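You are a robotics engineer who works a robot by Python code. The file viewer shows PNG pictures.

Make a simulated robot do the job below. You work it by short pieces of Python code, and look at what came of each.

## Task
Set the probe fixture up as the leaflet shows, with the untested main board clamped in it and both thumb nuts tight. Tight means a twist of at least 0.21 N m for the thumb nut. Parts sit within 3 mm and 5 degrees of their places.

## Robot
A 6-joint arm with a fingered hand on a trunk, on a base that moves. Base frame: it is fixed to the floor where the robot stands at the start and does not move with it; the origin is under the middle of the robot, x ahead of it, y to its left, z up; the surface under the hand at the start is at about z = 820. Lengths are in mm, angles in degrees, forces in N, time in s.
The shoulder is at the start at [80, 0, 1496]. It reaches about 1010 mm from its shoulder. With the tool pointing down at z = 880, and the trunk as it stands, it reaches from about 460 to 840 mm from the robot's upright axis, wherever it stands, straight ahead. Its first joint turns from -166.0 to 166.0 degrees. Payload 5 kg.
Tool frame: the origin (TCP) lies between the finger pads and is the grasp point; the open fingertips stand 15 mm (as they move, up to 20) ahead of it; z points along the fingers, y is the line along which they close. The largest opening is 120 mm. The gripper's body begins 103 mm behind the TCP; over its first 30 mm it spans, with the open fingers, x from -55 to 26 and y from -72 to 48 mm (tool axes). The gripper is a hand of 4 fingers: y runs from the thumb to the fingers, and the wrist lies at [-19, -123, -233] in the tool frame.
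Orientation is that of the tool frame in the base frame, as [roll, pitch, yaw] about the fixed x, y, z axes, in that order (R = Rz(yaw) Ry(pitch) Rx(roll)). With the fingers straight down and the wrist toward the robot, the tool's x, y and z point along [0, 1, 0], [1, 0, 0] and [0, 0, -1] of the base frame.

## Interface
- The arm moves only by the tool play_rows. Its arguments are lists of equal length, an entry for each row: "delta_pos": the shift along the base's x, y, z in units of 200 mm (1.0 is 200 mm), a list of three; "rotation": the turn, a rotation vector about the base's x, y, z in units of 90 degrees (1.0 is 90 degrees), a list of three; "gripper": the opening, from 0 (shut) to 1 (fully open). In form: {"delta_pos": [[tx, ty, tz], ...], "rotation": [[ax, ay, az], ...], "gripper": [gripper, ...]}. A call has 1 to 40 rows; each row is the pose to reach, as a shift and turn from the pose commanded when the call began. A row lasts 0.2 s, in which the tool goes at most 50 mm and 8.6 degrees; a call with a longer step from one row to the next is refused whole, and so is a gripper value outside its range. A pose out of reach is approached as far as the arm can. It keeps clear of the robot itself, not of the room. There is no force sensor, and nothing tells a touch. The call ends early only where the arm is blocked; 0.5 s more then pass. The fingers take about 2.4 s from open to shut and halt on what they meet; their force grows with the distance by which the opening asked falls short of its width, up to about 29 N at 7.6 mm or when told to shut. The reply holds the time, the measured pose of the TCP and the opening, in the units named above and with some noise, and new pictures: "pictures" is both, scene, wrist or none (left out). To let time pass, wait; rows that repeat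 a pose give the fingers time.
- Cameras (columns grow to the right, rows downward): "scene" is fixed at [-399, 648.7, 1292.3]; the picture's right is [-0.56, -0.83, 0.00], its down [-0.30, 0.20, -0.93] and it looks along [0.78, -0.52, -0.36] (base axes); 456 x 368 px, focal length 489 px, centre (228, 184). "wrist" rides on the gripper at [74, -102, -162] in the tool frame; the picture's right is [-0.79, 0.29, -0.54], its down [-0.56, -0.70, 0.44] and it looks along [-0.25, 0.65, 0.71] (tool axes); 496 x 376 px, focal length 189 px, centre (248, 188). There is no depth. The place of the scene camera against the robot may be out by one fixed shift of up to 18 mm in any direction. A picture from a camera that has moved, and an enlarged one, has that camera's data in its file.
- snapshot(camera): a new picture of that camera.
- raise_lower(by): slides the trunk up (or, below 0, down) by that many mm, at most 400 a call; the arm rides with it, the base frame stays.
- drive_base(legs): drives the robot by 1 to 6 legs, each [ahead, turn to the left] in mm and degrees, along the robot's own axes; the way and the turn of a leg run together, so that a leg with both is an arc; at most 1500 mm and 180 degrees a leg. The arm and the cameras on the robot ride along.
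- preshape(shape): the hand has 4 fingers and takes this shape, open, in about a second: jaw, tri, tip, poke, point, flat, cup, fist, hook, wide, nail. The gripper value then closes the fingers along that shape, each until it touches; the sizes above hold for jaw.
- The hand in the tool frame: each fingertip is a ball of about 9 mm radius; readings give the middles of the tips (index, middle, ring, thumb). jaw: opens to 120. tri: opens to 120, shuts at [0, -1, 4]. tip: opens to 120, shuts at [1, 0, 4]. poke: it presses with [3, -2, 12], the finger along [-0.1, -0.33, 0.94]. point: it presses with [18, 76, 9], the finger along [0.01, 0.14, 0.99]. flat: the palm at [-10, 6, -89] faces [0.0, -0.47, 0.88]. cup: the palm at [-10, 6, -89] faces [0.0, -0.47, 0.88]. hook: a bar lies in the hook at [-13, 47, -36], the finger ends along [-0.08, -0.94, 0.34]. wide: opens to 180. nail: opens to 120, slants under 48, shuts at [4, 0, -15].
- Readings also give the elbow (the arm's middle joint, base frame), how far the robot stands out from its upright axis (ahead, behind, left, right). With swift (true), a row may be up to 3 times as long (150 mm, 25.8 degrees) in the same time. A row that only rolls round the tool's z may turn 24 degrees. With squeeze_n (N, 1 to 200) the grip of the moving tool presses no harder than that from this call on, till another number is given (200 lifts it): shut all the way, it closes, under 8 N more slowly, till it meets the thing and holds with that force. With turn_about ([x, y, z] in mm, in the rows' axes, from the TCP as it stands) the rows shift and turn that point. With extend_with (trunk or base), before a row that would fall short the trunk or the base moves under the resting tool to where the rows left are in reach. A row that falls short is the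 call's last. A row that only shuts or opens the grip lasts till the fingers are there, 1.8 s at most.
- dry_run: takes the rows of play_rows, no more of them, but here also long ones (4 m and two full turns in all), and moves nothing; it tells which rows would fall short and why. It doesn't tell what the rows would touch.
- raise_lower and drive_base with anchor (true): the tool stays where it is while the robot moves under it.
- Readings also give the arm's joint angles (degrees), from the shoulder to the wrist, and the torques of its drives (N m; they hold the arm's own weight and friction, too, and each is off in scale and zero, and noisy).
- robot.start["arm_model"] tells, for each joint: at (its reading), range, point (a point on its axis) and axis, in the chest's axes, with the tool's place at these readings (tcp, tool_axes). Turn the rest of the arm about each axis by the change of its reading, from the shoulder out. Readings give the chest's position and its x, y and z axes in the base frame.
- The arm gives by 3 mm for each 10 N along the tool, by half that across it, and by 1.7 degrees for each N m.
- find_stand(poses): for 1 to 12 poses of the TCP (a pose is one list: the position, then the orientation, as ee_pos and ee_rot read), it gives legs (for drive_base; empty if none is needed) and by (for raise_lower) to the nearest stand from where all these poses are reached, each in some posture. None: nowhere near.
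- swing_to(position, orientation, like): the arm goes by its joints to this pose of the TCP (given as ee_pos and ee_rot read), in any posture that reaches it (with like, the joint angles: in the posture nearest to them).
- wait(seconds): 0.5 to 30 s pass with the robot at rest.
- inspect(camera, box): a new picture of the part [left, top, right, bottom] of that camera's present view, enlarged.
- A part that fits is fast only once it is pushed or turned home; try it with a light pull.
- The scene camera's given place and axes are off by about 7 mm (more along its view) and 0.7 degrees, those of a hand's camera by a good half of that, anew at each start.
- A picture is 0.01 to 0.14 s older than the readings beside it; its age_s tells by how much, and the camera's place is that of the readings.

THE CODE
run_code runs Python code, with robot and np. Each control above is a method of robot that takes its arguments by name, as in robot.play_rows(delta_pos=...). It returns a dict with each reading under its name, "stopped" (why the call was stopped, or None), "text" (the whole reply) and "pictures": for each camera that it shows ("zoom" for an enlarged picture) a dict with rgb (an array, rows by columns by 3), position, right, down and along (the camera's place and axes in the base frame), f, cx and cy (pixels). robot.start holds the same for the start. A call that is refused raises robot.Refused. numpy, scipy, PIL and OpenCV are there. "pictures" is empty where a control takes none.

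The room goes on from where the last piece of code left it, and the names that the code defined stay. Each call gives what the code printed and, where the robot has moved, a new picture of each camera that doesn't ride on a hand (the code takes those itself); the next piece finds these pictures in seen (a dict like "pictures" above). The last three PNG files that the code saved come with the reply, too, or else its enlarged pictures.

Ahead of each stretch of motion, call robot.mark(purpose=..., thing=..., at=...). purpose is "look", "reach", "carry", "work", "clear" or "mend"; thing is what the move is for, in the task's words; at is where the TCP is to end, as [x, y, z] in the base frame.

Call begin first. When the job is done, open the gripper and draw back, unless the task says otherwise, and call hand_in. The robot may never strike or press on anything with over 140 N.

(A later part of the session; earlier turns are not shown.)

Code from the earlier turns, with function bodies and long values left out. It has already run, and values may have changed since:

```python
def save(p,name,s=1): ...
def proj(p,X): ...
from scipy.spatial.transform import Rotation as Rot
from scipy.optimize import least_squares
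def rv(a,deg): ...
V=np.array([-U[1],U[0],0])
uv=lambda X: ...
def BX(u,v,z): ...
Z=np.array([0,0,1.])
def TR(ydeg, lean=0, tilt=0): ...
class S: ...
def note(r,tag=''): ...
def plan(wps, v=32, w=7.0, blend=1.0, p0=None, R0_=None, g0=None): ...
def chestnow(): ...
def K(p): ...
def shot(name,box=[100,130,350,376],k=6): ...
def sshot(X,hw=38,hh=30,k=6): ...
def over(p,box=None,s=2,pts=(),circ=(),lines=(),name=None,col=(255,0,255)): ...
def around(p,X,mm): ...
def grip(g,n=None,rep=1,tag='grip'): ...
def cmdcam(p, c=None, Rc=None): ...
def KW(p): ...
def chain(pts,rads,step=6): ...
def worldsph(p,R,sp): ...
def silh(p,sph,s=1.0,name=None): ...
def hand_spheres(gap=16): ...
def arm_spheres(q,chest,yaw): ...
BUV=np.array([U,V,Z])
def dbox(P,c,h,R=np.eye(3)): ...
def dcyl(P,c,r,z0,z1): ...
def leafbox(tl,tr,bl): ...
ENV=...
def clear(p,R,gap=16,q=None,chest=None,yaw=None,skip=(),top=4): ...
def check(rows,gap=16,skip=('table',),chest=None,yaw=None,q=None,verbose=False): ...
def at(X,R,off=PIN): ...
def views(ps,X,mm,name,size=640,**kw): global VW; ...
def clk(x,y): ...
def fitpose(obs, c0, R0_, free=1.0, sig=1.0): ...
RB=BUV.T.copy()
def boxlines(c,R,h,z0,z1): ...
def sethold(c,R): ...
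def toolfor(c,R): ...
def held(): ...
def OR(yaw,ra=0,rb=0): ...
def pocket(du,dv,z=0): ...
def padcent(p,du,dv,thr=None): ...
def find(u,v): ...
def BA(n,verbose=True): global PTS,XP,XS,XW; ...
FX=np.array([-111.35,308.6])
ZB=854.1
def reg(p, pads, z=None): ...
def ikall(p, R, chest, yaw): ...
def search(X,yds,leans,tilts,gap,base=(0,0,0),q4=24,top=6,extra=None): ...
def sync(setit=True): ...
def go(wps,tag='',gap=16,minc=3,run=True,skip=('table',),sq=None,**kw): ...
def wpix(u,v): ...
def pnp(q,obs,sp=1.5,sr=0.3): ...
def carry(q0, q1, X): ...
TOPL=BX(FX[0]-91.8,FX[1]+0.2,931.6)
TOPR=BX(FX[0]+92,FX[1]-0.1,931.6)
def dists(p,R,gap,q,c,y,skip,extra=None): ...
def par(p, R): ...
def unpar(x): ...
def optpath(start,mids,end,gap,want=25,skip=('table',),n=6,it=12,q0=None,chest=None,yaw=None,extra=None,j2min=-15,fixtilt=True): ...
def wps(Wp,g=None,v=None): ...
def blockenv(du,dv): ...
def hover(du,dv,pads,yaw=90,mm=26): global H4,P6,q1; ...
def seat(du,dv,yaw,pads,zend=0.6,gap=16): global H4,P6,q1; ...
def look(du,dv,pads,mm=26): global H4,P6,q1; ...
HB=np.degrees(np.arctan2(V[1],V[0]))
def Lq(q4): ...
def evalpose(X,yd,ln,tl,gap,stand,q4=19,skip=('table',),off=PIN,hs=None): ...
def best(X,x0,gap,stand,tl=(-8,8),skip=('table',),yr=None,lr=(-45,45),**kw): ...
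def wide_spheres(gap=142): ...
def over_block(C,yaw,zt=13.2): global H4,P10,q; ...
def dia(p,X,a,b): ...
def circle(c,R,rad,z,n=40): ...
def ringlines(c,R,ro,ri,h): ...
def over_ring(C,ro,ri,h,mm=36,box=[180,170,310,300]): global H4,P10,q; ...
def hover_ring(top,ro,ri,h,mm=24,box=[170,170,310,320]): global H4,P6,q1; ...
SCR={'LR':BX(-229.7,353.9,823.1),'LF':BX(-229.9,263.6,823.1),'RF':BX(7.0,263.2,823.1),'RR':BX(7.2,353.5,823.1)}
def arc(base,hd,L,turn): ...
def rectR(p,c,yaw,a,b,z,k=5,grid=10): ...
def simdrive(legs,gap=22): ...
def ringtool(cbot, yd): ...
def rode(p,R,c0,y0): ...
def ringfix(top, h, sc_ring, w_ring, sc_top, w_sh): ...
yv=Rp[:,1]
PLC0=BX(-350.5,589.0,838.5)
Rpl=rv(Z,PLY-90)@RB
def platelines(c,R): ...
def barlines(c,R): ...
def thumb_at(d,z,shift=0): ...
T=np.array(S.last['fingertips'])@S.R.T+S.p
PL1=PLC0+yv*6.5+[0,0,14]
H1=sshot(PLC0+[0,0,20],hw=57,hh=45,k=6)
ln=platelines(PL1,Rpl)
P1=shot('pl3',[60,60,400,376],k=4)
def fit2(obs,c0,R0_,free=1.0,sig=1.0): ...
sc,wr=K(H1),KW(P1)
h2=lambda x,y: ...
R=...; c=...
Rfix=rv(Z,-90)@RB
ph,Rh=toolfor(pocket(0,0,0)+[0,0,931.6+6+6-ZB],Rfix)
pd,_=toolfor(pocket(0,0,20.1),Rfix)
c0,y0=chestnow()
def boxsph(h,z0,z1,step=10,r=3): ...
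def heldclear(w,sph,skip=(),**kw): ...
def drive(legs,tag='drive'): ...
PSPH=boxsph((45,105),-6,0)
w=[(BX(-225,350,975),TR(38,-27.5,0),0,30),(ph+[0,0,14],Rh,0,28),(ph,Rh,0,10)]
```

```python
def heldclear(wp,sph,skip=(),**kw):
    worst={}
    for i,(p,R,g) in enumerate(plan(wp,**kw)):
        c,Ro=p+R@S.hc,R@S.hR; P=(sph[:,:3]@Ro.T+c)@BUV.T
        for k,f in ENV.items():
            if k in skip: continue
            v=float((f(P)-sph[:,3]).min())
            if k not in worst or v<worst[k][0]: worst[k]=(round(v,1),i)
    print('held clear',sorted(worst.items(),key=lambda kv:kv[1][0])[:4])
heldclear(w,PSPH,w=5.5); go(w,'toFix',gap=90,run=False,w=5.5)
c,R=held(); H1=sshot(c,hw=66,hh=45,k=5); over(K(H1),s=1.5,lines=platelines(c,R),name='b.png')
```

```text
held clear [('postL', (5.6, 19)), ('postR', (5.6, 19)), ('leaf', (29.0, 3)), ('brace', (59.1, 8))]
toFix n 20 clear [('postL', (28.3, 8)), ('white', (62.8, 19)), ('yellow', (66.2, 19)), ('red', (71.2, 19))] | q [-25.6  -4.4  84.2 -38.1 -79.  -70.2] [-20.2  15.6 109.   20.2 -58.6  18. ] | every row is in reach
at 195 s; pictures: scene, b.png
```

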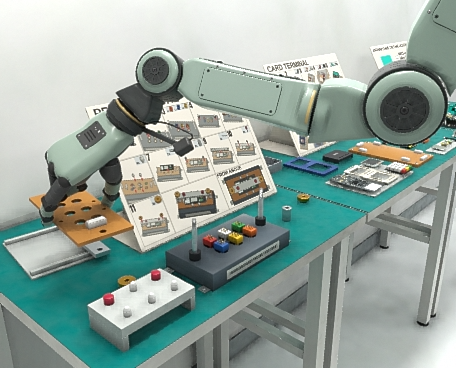

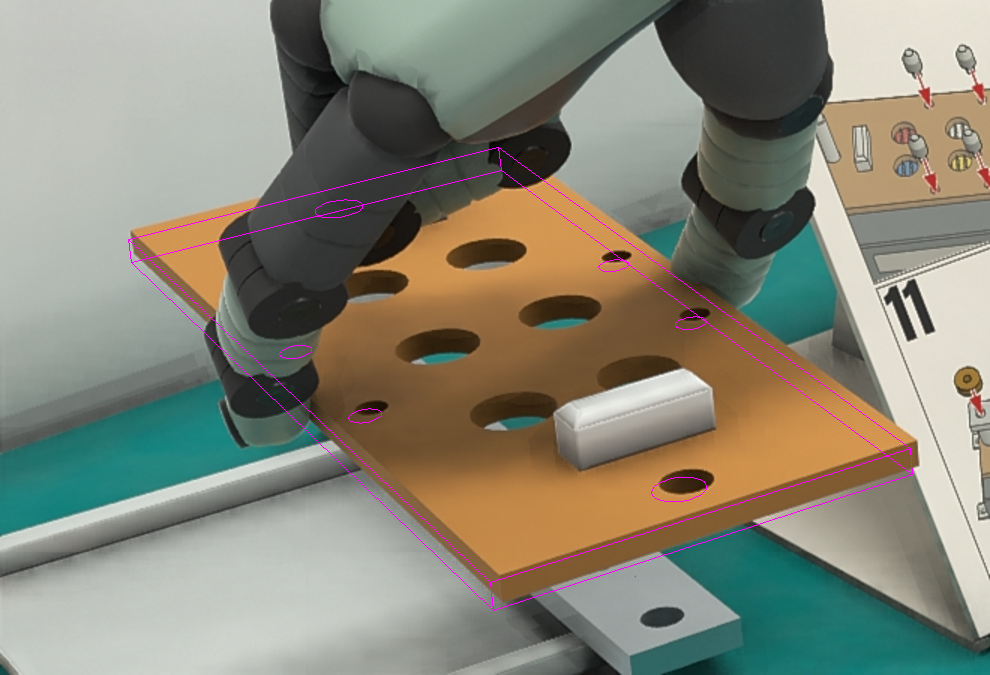

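```python
r=go(w,'toFix',gap=90,w=5.5)
c,R=held(); H1=sshot(c,hw=76,hh=45,k=6); P1=shot('pl4',[60,60,400,376],k=4)
tops=[circle(TOPL,np.eye(3),3,0),circle(TOPR,np.eye(3),3,0),circle(TOPL,np.eye(3),4.8,-20.3),circle(TOPR,np.eye(3),4.8,-20.3)]
over(K(H1),s=1.5,lines=platelines(c,R)+tops,name='b.png'); over(KW(P1),s=1,lines=platelines(c,R)+tops,name='a.png')
```

```text
toFix n 20 clear [('postL', (28.3, 8)), ('white', (62.8, 19)), ('yellow', (66.2, 19)), ('red', (71.2, 19))] | q [-25.6  -4.4  84.2 -38.1 -79.  -70.2] [-20.2  15.6 109.   20.2 -58.6  18. ] | every row is in reach
t=198.8 stop=None uvz=[-111.9  311.2  944.8] meas-cmd=[ 0.2  4.4 -0.7] rot=[0.2 0.3 0.4] w=85.9 q=[-23.3  -4.4 106.6 -37.4 -77.7  17.4] chest=[-202.9  -19.4 1534.8]
at 199 s; pictures: scene, b.png, a.png
```

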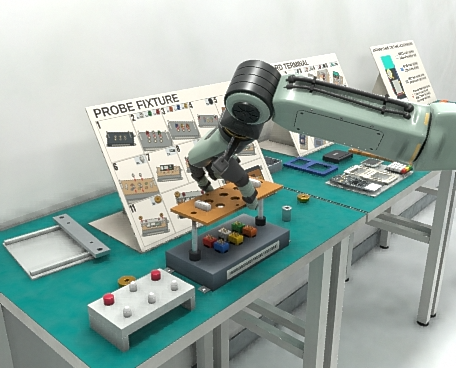

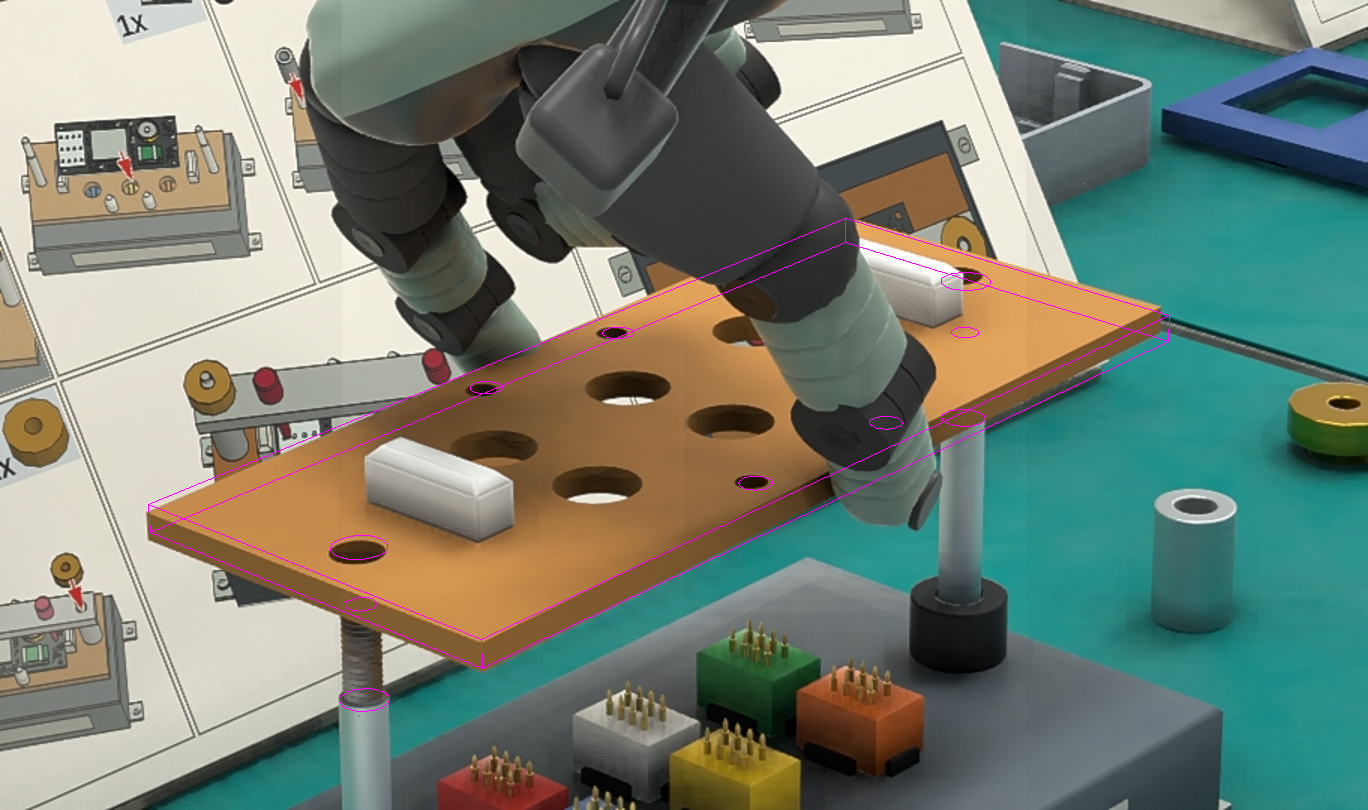

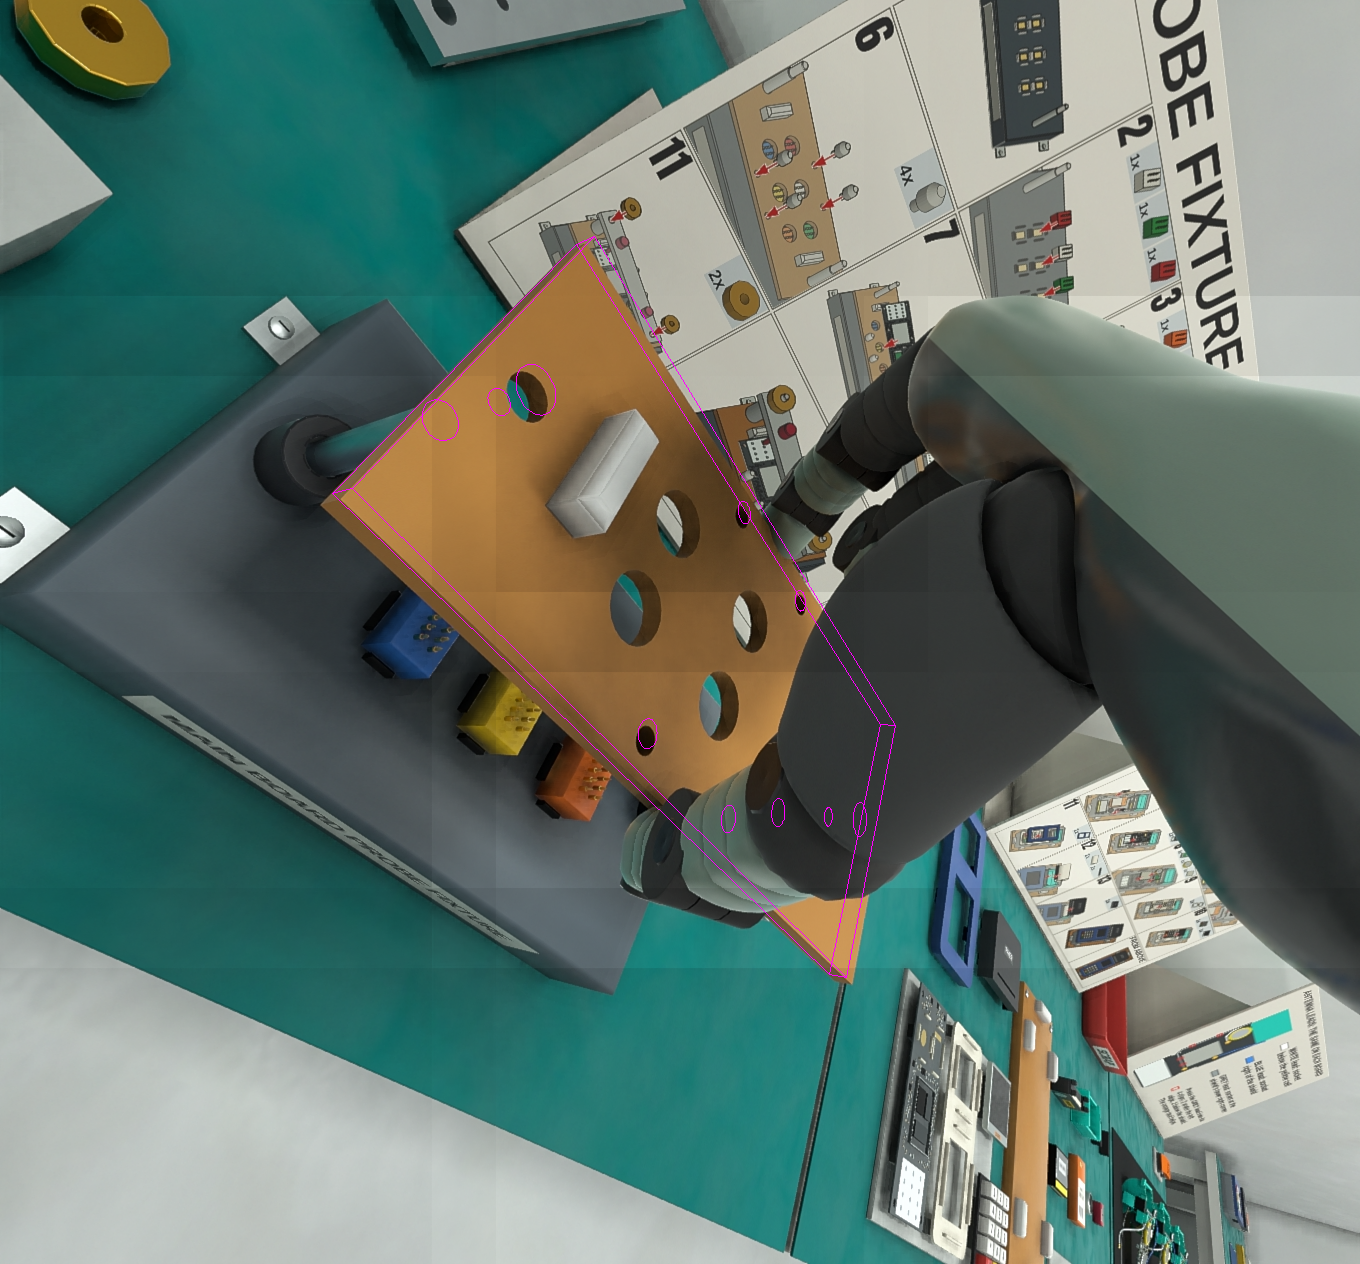

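```python
print({k:uv(v) for k,v in SCR.items()})
P1=shot('pl4',[20,40,400,376],k=4); q=KW(P1)
def fixlines(): return boxlines(pocket(0,0),RB,(110,60),-34,0)[1:]+[circle(pocket(s*92,0,14),np.eye(3),11,0) for s in (-1,1)]+[circle(pocket(s*92,0,14),np.eye(3),4.8,0) for s in (-1,1)]
over(q,box=[0,200,900,1100],s=1.5,lines=fixlines(),pts=list(SCR.values()),name='a.png')
```

```text
{'LR': array([-229.7,  353.9,  823.1]), 'LF': array([-229.9,  263.6,  823.1]), 'RF': array([  7. , 263.2, 823.1]), 'RR': array([  7.2, 353.5, 823.1])}
at 199 s; pictures: a.png
```

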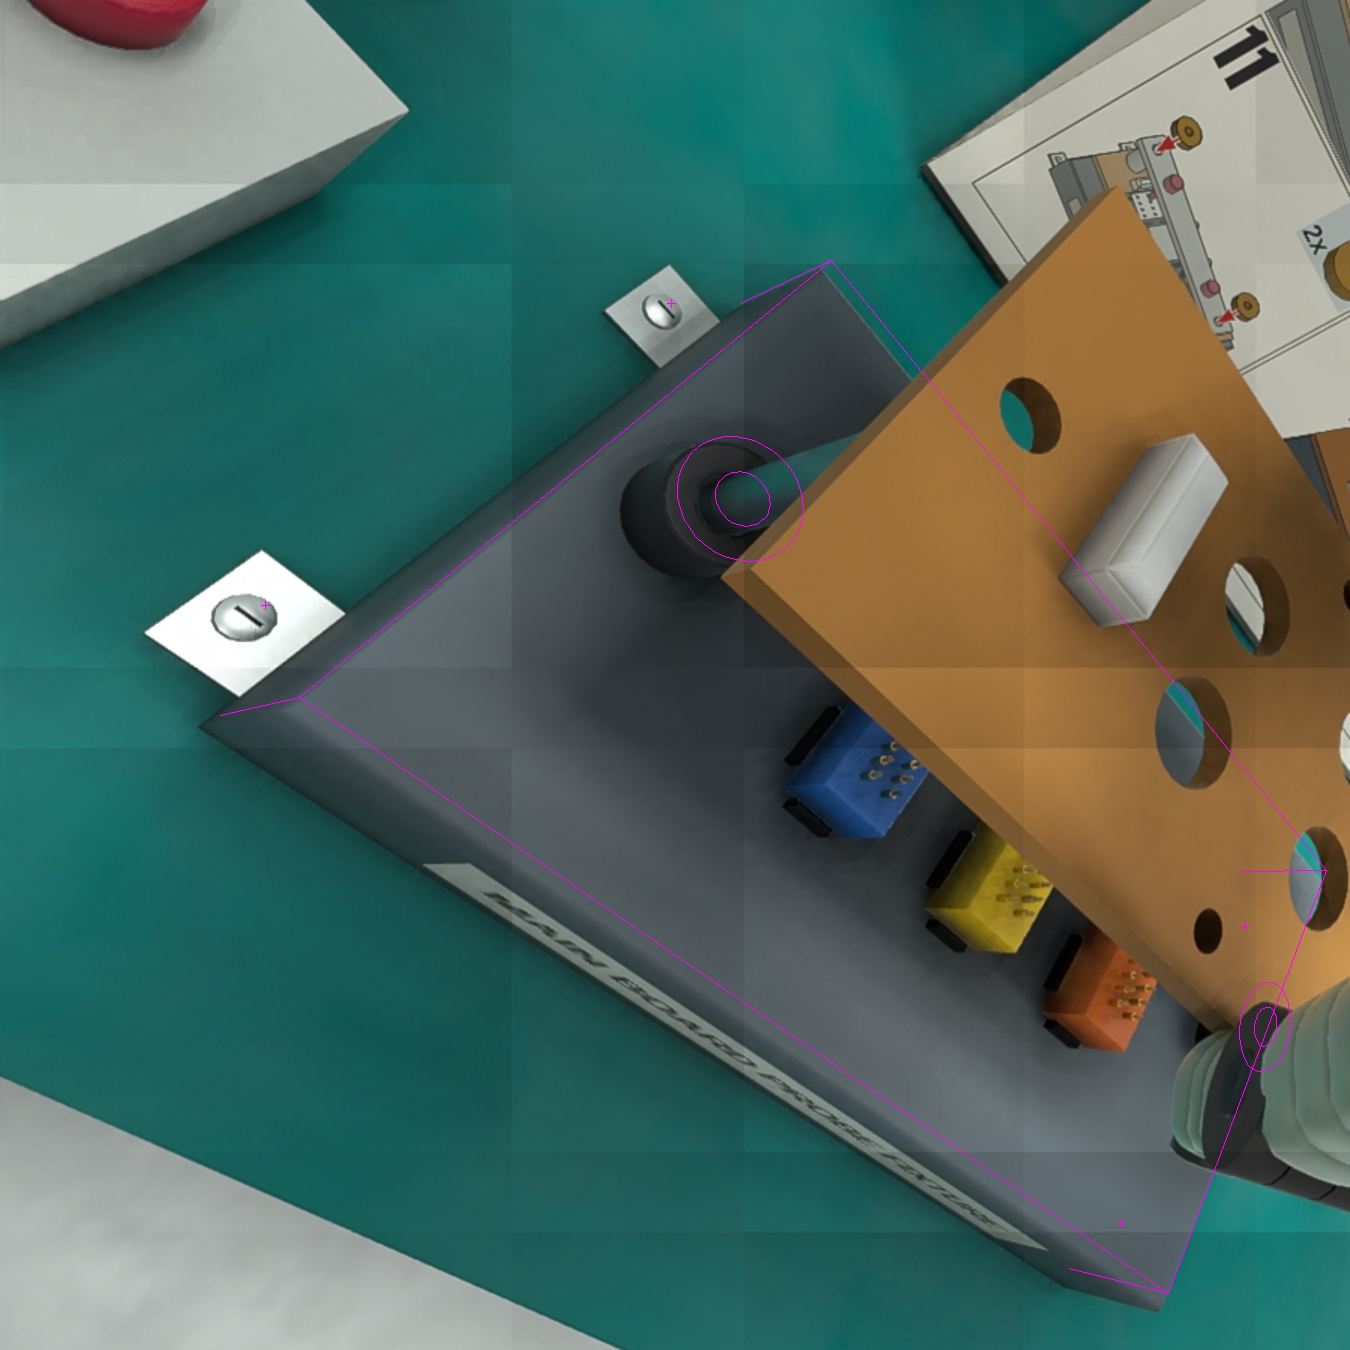

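```python
f=lambda x,y:(x/1.5,y/1.5+200)
q1=pnp(q,[(SCR['LR'],f(662,311),1.5),(SCR['LF'],f(244,617),2),(pocket(-110,60),f(822,270),1.5),(pocket(-110,-60,-33.7),f(198,727),2),(pocket(110,-60),f(1160,1312),1.5),(pocket(110,-60,-33.7),f(1065,1286),2.5)],sp=3,sr=0.3)
print(uv(q1['position']-q['position']))
sc=K(H1); g=lambda x,y:(x/1.5,y/1.5)
c,R=held()
obs=[(sc,(0,-92,0),g(358,552)),(sc,(0,92,0),g(960,276)),(sc,(45,-105,0),g(482,640)),(sc,(-45,-105,0),g(148,513)),(sc,(45,105,0),g(1161,307)),(sc,(-36.7,-20,0),g(483,390)),(sc,(-36.7,20,0),g(612,333)),(sc,(36.7,-20,0),g(751,483)),
 (q1,(0,-92,0),f(1031,415)),(q1,(45,-105,0),f(750,569)),(q1,(-45,-105,0),f(1116,186)),(q1,(36.7,-20,0),f(1208,931)),(q1,(45,105,0),(1012,1062))]
c1,R1=fit2(obs,c,R,free=0.5); print(uv(c1-c))
for s,T_ in ((-1,TOPL),(1,TOPR)): print(uv(c1+R1@np.array([0,92*s,-6])-T_))
c1b,R1b=fit2(obs[8:],c,R); c1c,R1c=fit2(obs[:8],c,R)
```

```text
pnp res [-0.3, 0.1, 0.1, -0.1, 0.2, -0.6, 0.3, 0.6, 0.2, -0.2, -0.9, -0.0] x [0.33, -0.0, -0.07, 1.28, -0.95, 1.97]
[1.  2.3 0.2]
fit c [-110.92, 310.23, 943.18] rot(u,v,z) [-0.58, -0.61, 0.57] shift2 [-0.1  0.1  0.3] res 3.2
[ 0.4  1.6 -0.4]
[0.3 0.5 4.6]
[0.5 2.6 6.6]
fit c [-111.01, 310.51, 943.78] rot(u,v,z) [-0.23, -0.98, 0.61] shift2 [0. 0. 0.] res 1.2
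fit c [-109.18, 311.78, 942.16] rot(u,v,z) [-0.57, -0.65, 0.36] shift2 [0. 0. 0.] res 1.5
at 199 s; pictures: none, as the robot has not moved
```

```python
sethold(c1,R1)
PT=lambda z:np.r_[((TOPL+TOPR)/2)[:2],z]
pa,Ra=toolfor(PT(940),Rfix); pb,_=toolfor(PT(924),Rfix)
robot.mark(purpose='carry',thing='orange plate',at=toolfor(PT(874),Rfix)[0].tolist())
r=go([(pa,Ra,0,4),(pb,Ra,0,5)],'plateOn',gap=90,blend=0.4)
c,R=held(); H1=sshot(c,hw=76,hh=45,k=6); P1=shot('pl5',[120,110,300,250],k=6)
over(K(H1),s=1.5,lines=platelines(c,R),name='b.png'); save(P1,'a.png')
```

```text
plateOn n 6 clear [('white', (45.5, 5)), ('yellow', (50.3, 5)), ('red', (56.2, 5)), ('green', (57.0, 5))] | q [-24.   -5.3 104.4 -38.8 -78.1  18.4] [-23.9  -4.8 107.  -38.2 -75.5  21.1] | every row is in reach
t=200.4 stop=None uvz=[-111.3  308.   925.4] meas-cmd=[ 1.1  2.8 -0.9] rot=[0.3 0.2 0.1] w=85.9 q=[-23.5  -4.9 104.  -38.2 -75.2  20.7] chest=[-202.7  -19.2 1534.8]
at 200 s; pictures: scene, b.png, a.png
```

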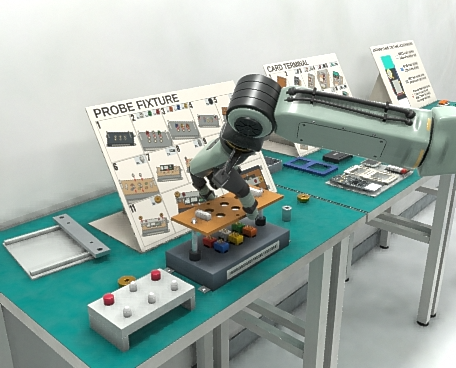

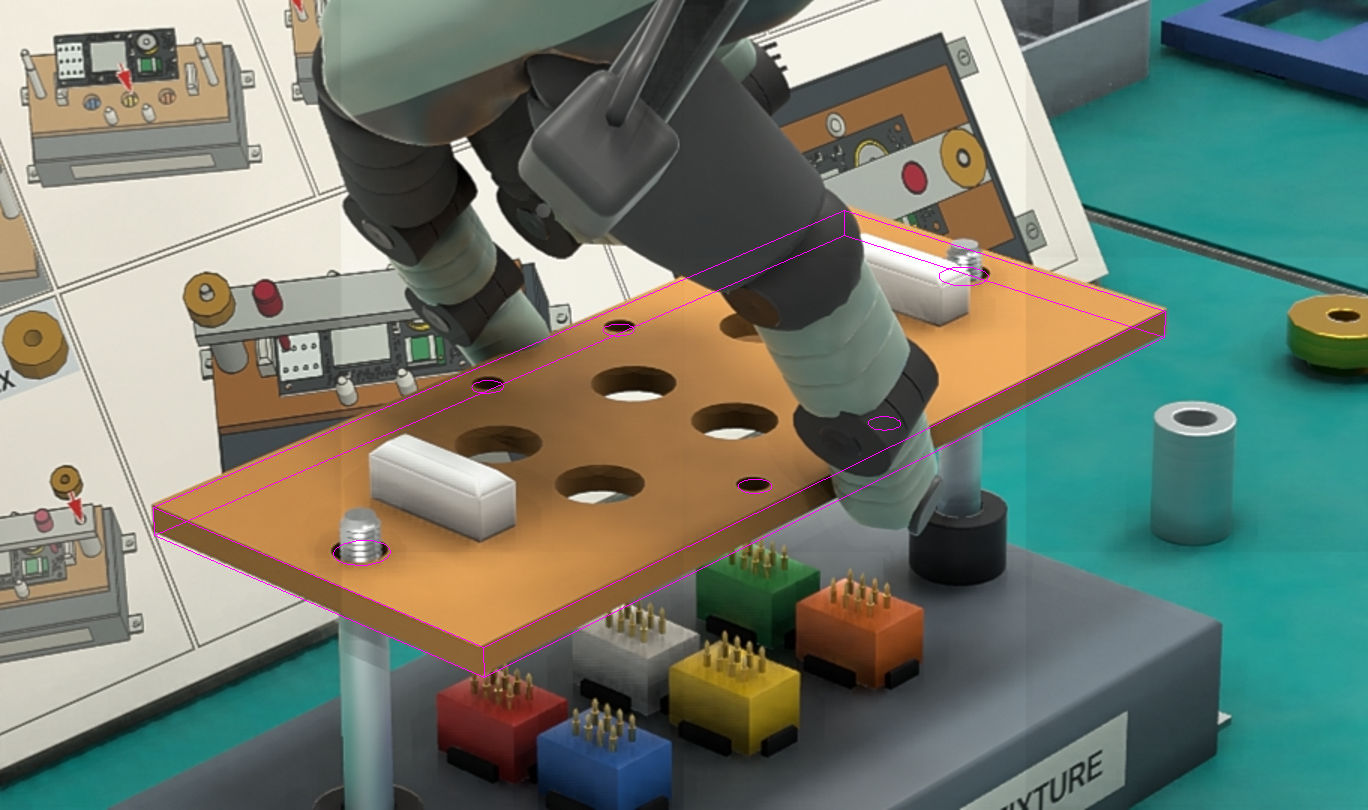

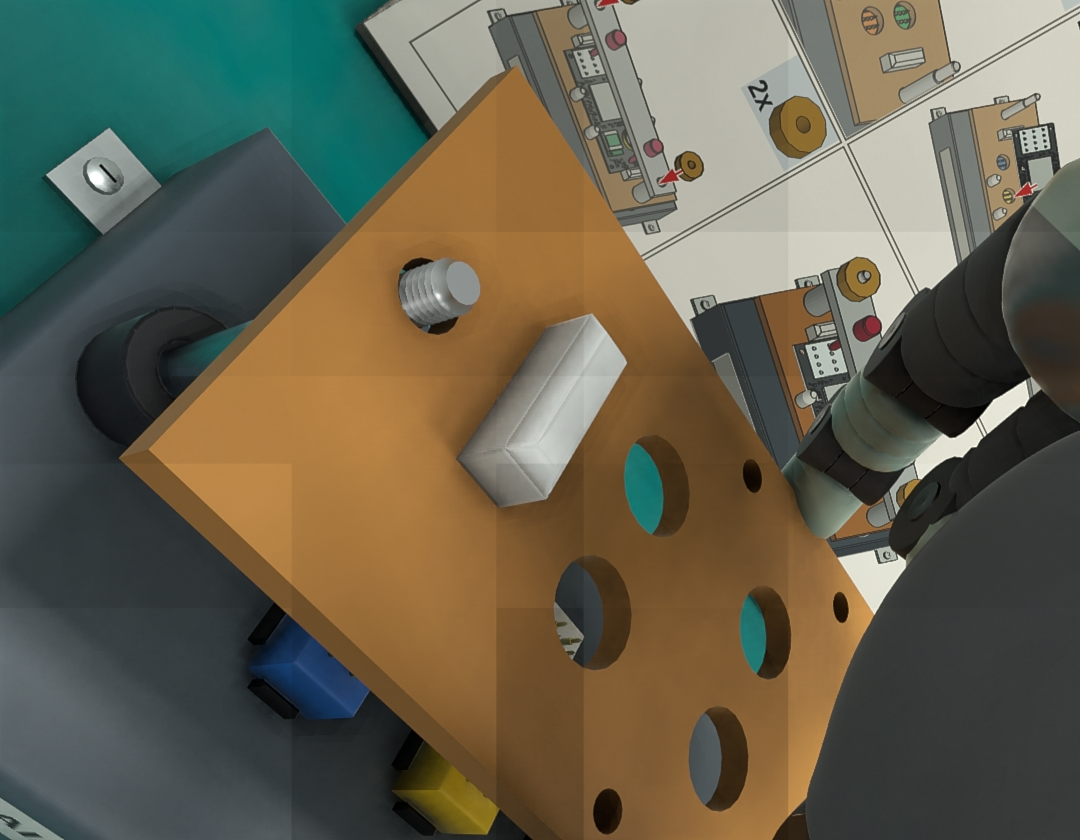

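```python
pb,_=toolfor(PT(898),Rfix)
r=go([(pb,Ra,0,7)],'plateDown',gap=90,blend=0.4)
c,R=held(); H1=sshot(c,hw=76,hh=45,k=6)
over(K(H1),s=1.5,lines=platelines(c,R),name='b.png')
```

```text
plateDown n 5 clear [('white', (25.7, 4)), ('base', (31.9, 4)), ('yellow', (32.6, 4)), ('red', (38.8, 4))] | q [-23.9  -5.4 100.1 -39.5 -75.2  21.4] [-23.9  -5.3 104.  -38.8 -72.2  24. ] | every row is in reach
t=201.9 stop=None uvz=[-111.8  307.8  898.9] meas-cmd=[ 0.6  2.7 -1.4] rot=[ 0.3  0.2 -0. ] w=78.7 q=[-23.5  -5.   99.7 -39.  -71.8  23.7] chest=[-202.3  -21.2 1535. ]
at 202 s; pictures: scene, b.png
```

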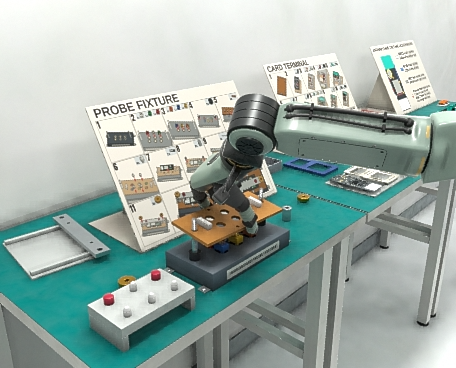

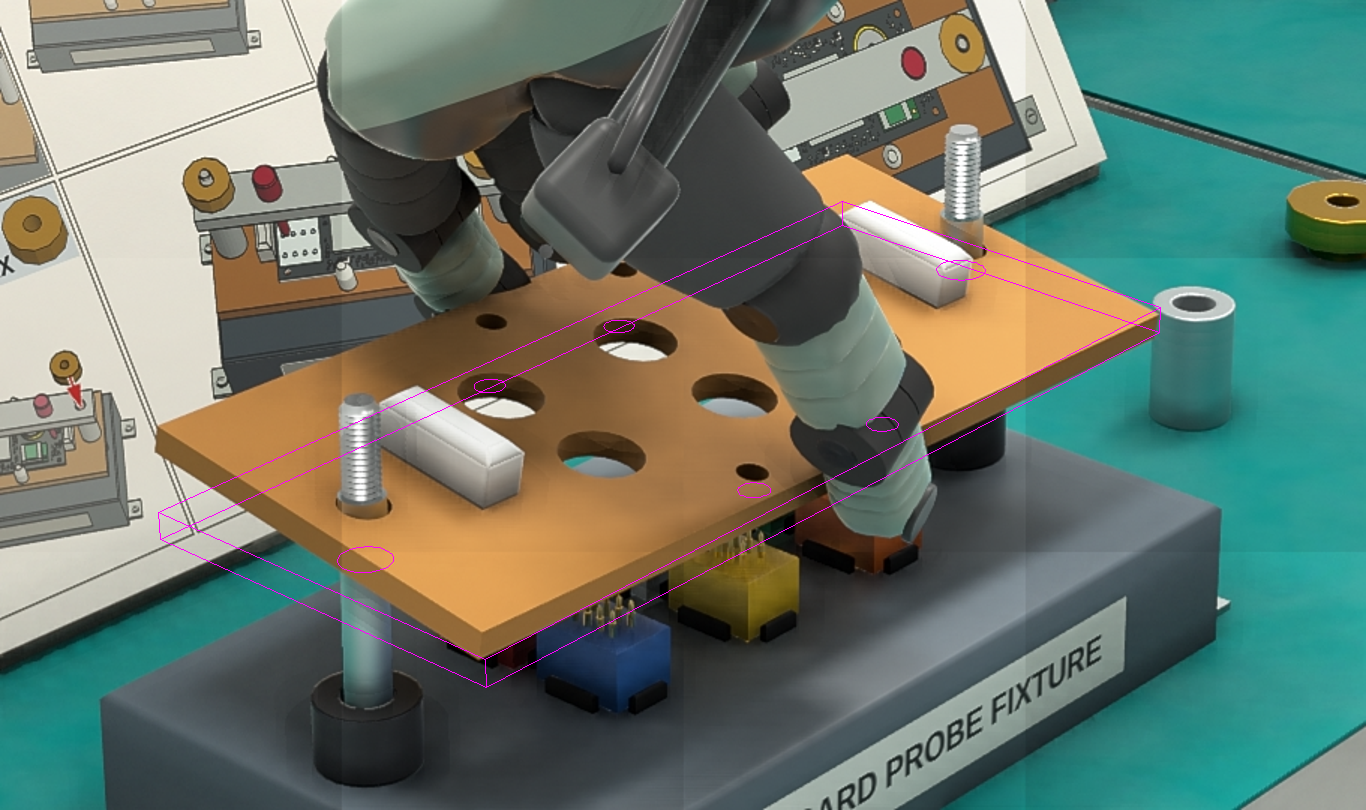

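```python
print(S.last['fingertips']); T=np.array(S.last['fingertips'])@S.R.T+S.p; print(uv(T[0]),uv(T[3]))
P1=shot('pl6',[100,80,340,320],k=5); save(P1,'a.png')
sc=K(H1); g=lambda x,y:(x/1.5,y/1.5)
obs=[(sc,(0,-92,0),g(363,505)),(sc,(45,-105,0),g(479,632)),(sc,(-45,-105,0),g(158,428)),(sc,(45,105,0),g(1159,313)),(sc,(-45,105,0),g(847,155)),(sc,(-36.7,-20,0),g(491,321)),(sc,(36.7,-20,0),g(752,472))]
c1,R1=fit2(obs,c,R)
for m in ((0,-92,0),(0,92,0),(-45,0,0),(45,0,0)): print(m,uv(c1+R1@np.array(m)))
print(S.last['text'][:1500])
```

```text
[[0.3, 46.6, 5.1], [-11.9, -3.2, -68.7], [-33.1, -4.3, -77.6], [1.5, -51.5, 4.1]]
[-110.5  351.8  896.1] [-111.7  253.7  895.4]
fit c [-109.98, 309.75, 905.84] rot(u,v,z) [8.3, 1.75, -0.45] shift2 [0. 0. 0.] res 1.5
(0, -92, 0) [-201.9  310.3  908.7]
(0, 92, 0) [-18.  309.2 903. ]
(-45, 0, 0) [-109.5  354.3  912.3]
(45, 0, 0) [-110.4  265.2  899.3]
time_s: 201.9
ee_pos: [271.4, 183.3, 898.9]
ee_rot: [179.5, 26.5, 104.0]
gripper_width: 78.7
shape: tip
fingertips: [[0.3, 46.6, 5.1], [-11.9, -3.2, -68.7], [-33.1, -4.3, -77.6], [1.5, -51.5, 4.1]]
joint angles: [-23.5, -5.0, 0.0, 99.7, -39.0, -71.8, 23.7]
joint torques: [0.34, 7.75, 0.64, 11.75, -0.95, 1.2, -0.08]
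elbow: [-124.0, 5.4, 1124.0]
joints allow a turn about the tool's z of: [90.0, -140.0]
trunk travel left (down, up): [-815.0, 25.0]
robot x, y, heading: [-205.1, -20.7, 18.3]
stands out: [584.0, 296.0, 338.0, 338.0]
chest position: [-202.3, -21.2, 1535.0]
chest axes: [[0.9481, 0.3181, 0.0005], [-0.3181, 0.9481, 0.0001], [-0.0004, -0.0002, 1.0]]
at 202 s; pictures: a.png
```

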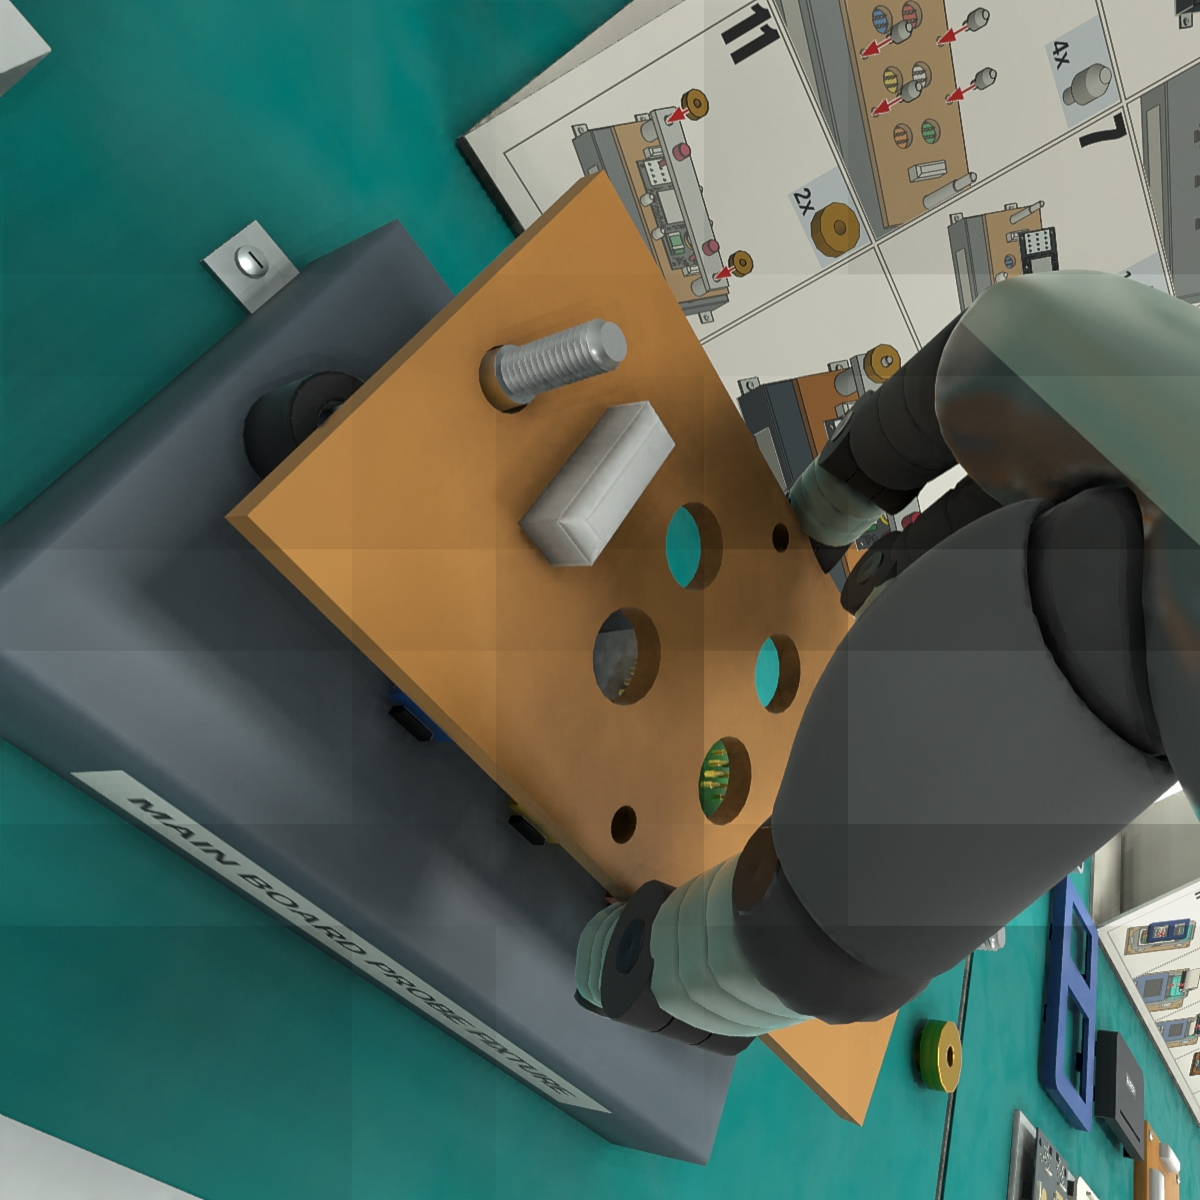

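```python
c1=PT(906.5); sethold(c1,R1)
pa,Ra=toolfor(PT(905),Rfix); pb,_=toolfor(PT(897),Rfix)
robot.mark(purpose='mend',thing='orange plate',at=pb.tolist())
r=go([(pa,Ra,0,3),(pb,Ra,0,4)],'level',gap=80,blend=0.4,w=2.5)
print(S.last['fingertips']); T=np.array(S.last['fingertips'])@S.R.T+S.p; print(uv(T[0]),uv(T[3]))
c,R=held(); H1=sshot(c,hw=76,hh=45,k=6)
over(K(H1),s=1.5,lines=platelines(c,R),name='b.png')
```

```text
level n 7 clear [('white', (11.0, 6)), ('base', (16.8, 6)), ('yellow', (28.0, 6)), ('red', (28.2, 6))] | q [-24.1  -4.8  96.2 -39.1 -78.9  16.9] [-22.8  -1.   99.7 -35.3 -73.   23.4] | every row is in reach
t=203.5 stop=None uvz=[-111.9  307.5  889.5] meas-cmd=[ 0.3  3.1 -1.8] rot=[0.3 0.2 0.4] w=77.9 q=[-22.   -0.9  96.  -34.7 -77.4  16.6] chest=[-202.3  -20.1 1535.2]
[[-0.4, 47.3, 4.9], [-11.9, -3.2, -68.7], [-33.1, -4.3, -77.6], [1.8, -50.3, 4.4]]
[-109.9  350.7  880.9] [-111.2  253.8  893.4]
at 204 s; pictures: scene, b.png
```

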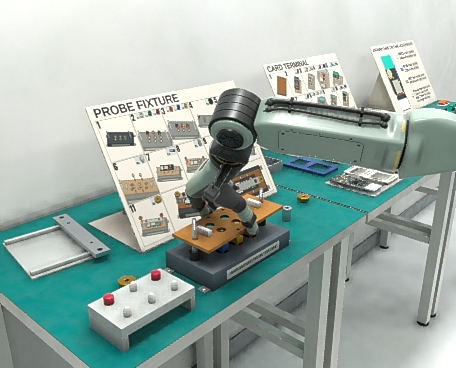

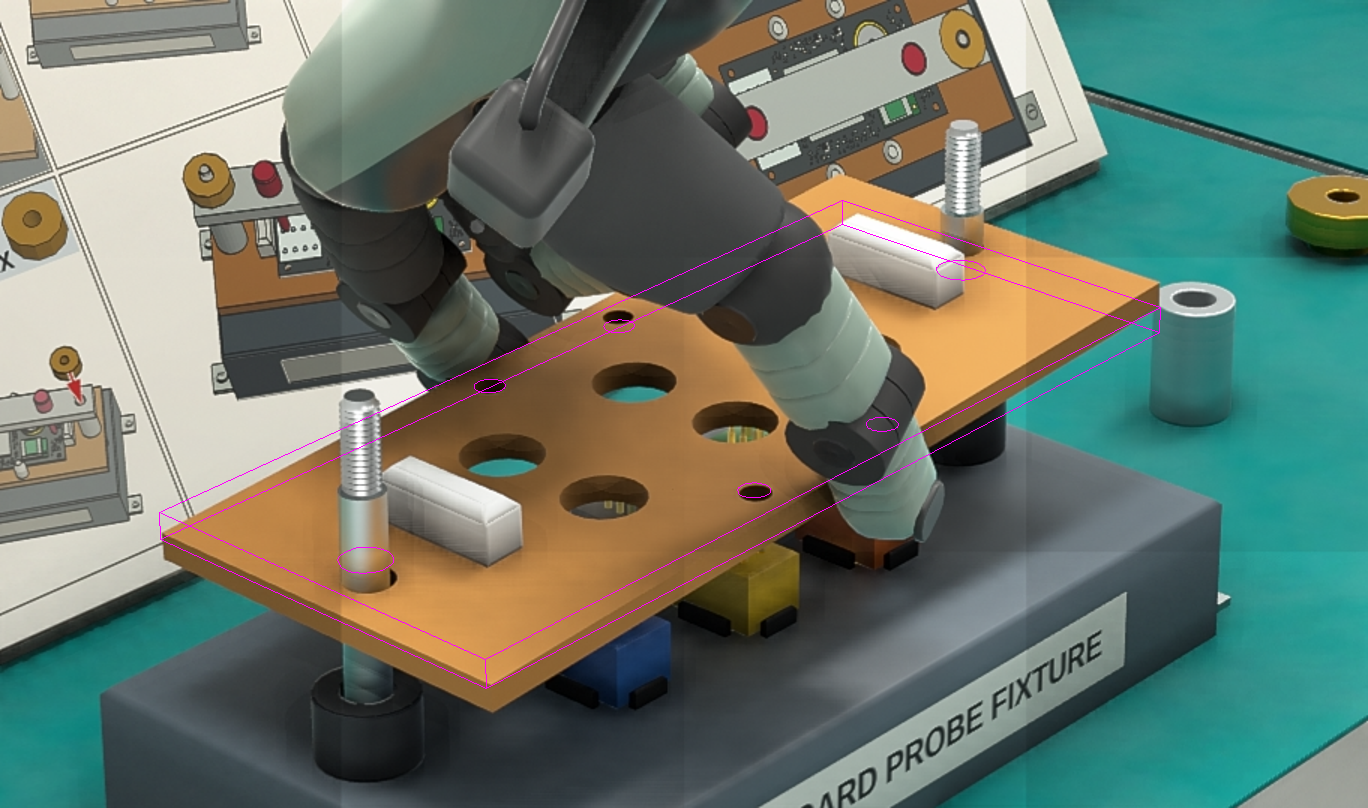

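```python
robot.mark(purpose='clear',thing='orange plate',at=S.p.tolist())
r=grip(0.9)
PZ=874.1
H1=sshot(PT(885),hw=76,hh=45,k=6)
over(K(H1),s=1.5,lines=platelines(PT(PZ),Rfix),name='b.png')
```

```text
t=205.0 stop=None uvz=[-112.   307.9  889.8] meas-cmd=[ 0.2  3.6 -1.5] rot=[0.4 0.3 0.5] w=110.6 q=[-21.9  -0.9  96.  -34.6 -77.3  16.5] chest=[-202.3  -20.2 1535.2]
[[0.3, 60.6, 6.4], [-12.1, -4.3, -55.8], [-33.2, -8.0, -65.7], [-0.3, -64.4, 4.0]]
at 205 s; pictures: scene, b.png
```

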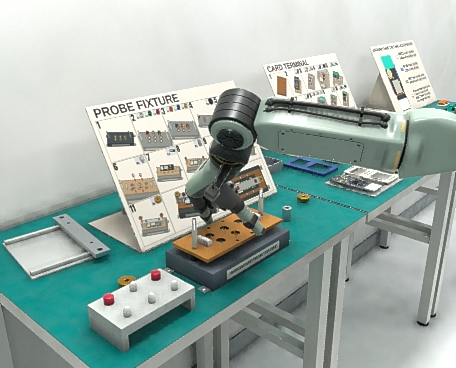

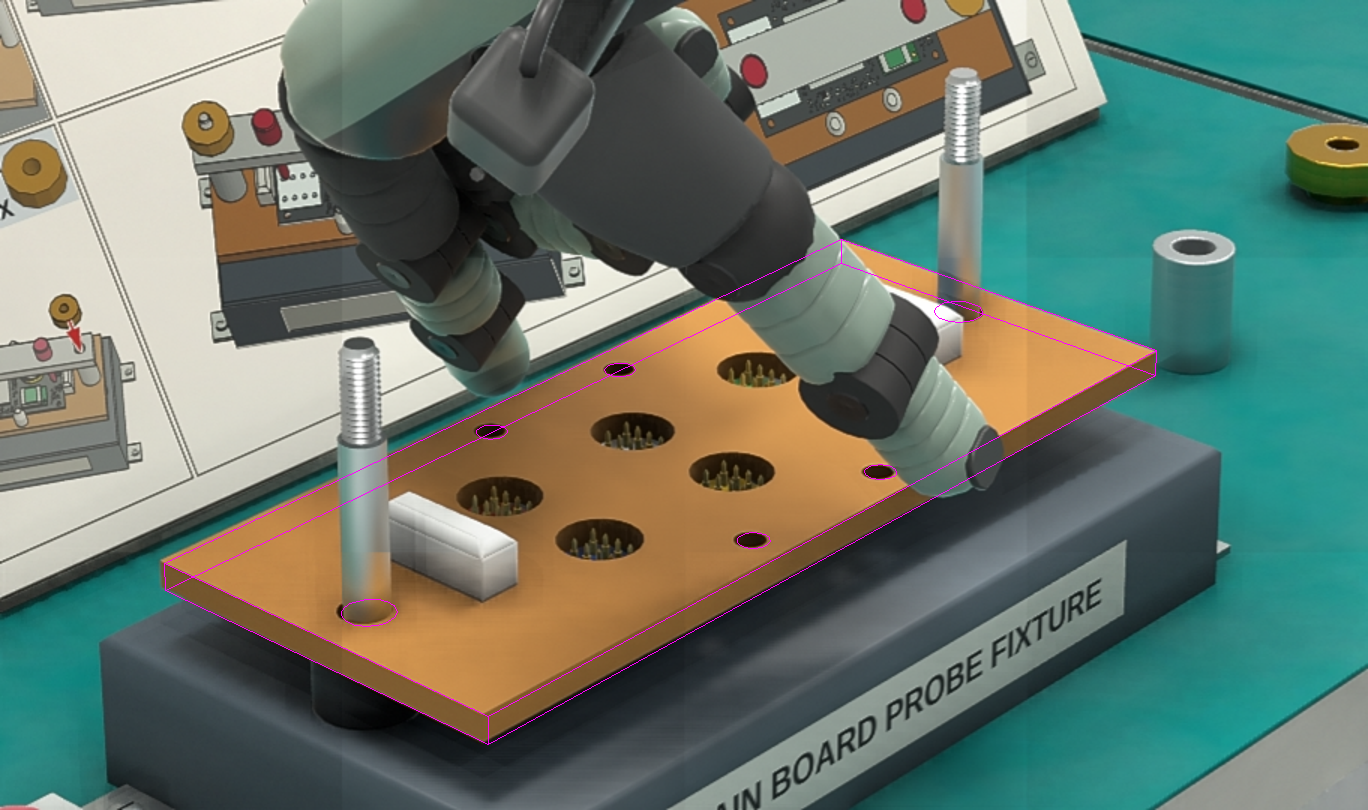

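```python
S.p=S.p+BX(0.7,2.5,-0.3)
ENV['fplate']=lambda P:np.minimum(dbox(P,np.array([FX[0],FX[1],871.1]),np.array([105,45,3])),np.minimum(*[dbox(P,np.array([FX[0]+s*70,FX[1],879.6]),np.array([5,15,5.5])) for s in (-1,1)]))
for k in ('red','white','green','blue','yellow','orange'): ENV.pop(k,None)
RK=BX(-343,280,865); H2=sshot(RK,hw=60,hh=45,k=6); sc2=K(H2)
over(sc2,s=2,lines=boxlines(BX(-343.4,280.4,860.4),RB,(70,41.9),-40,0),name='b.png')
P1=shot('pl7',[0,0,400,376],k=4); q=KW(P1)
over(q,s=0.9,lines=fixlines()[:1]+platelines(PT(PZ),Rfix)+boxlines(BX(-343.4,280.4,860.4),RB,(70,41.9),-40,0),pts=list(SCR.values()),name='a.png')
```

```text
at 205 s; pictures: b.png, a.png
```

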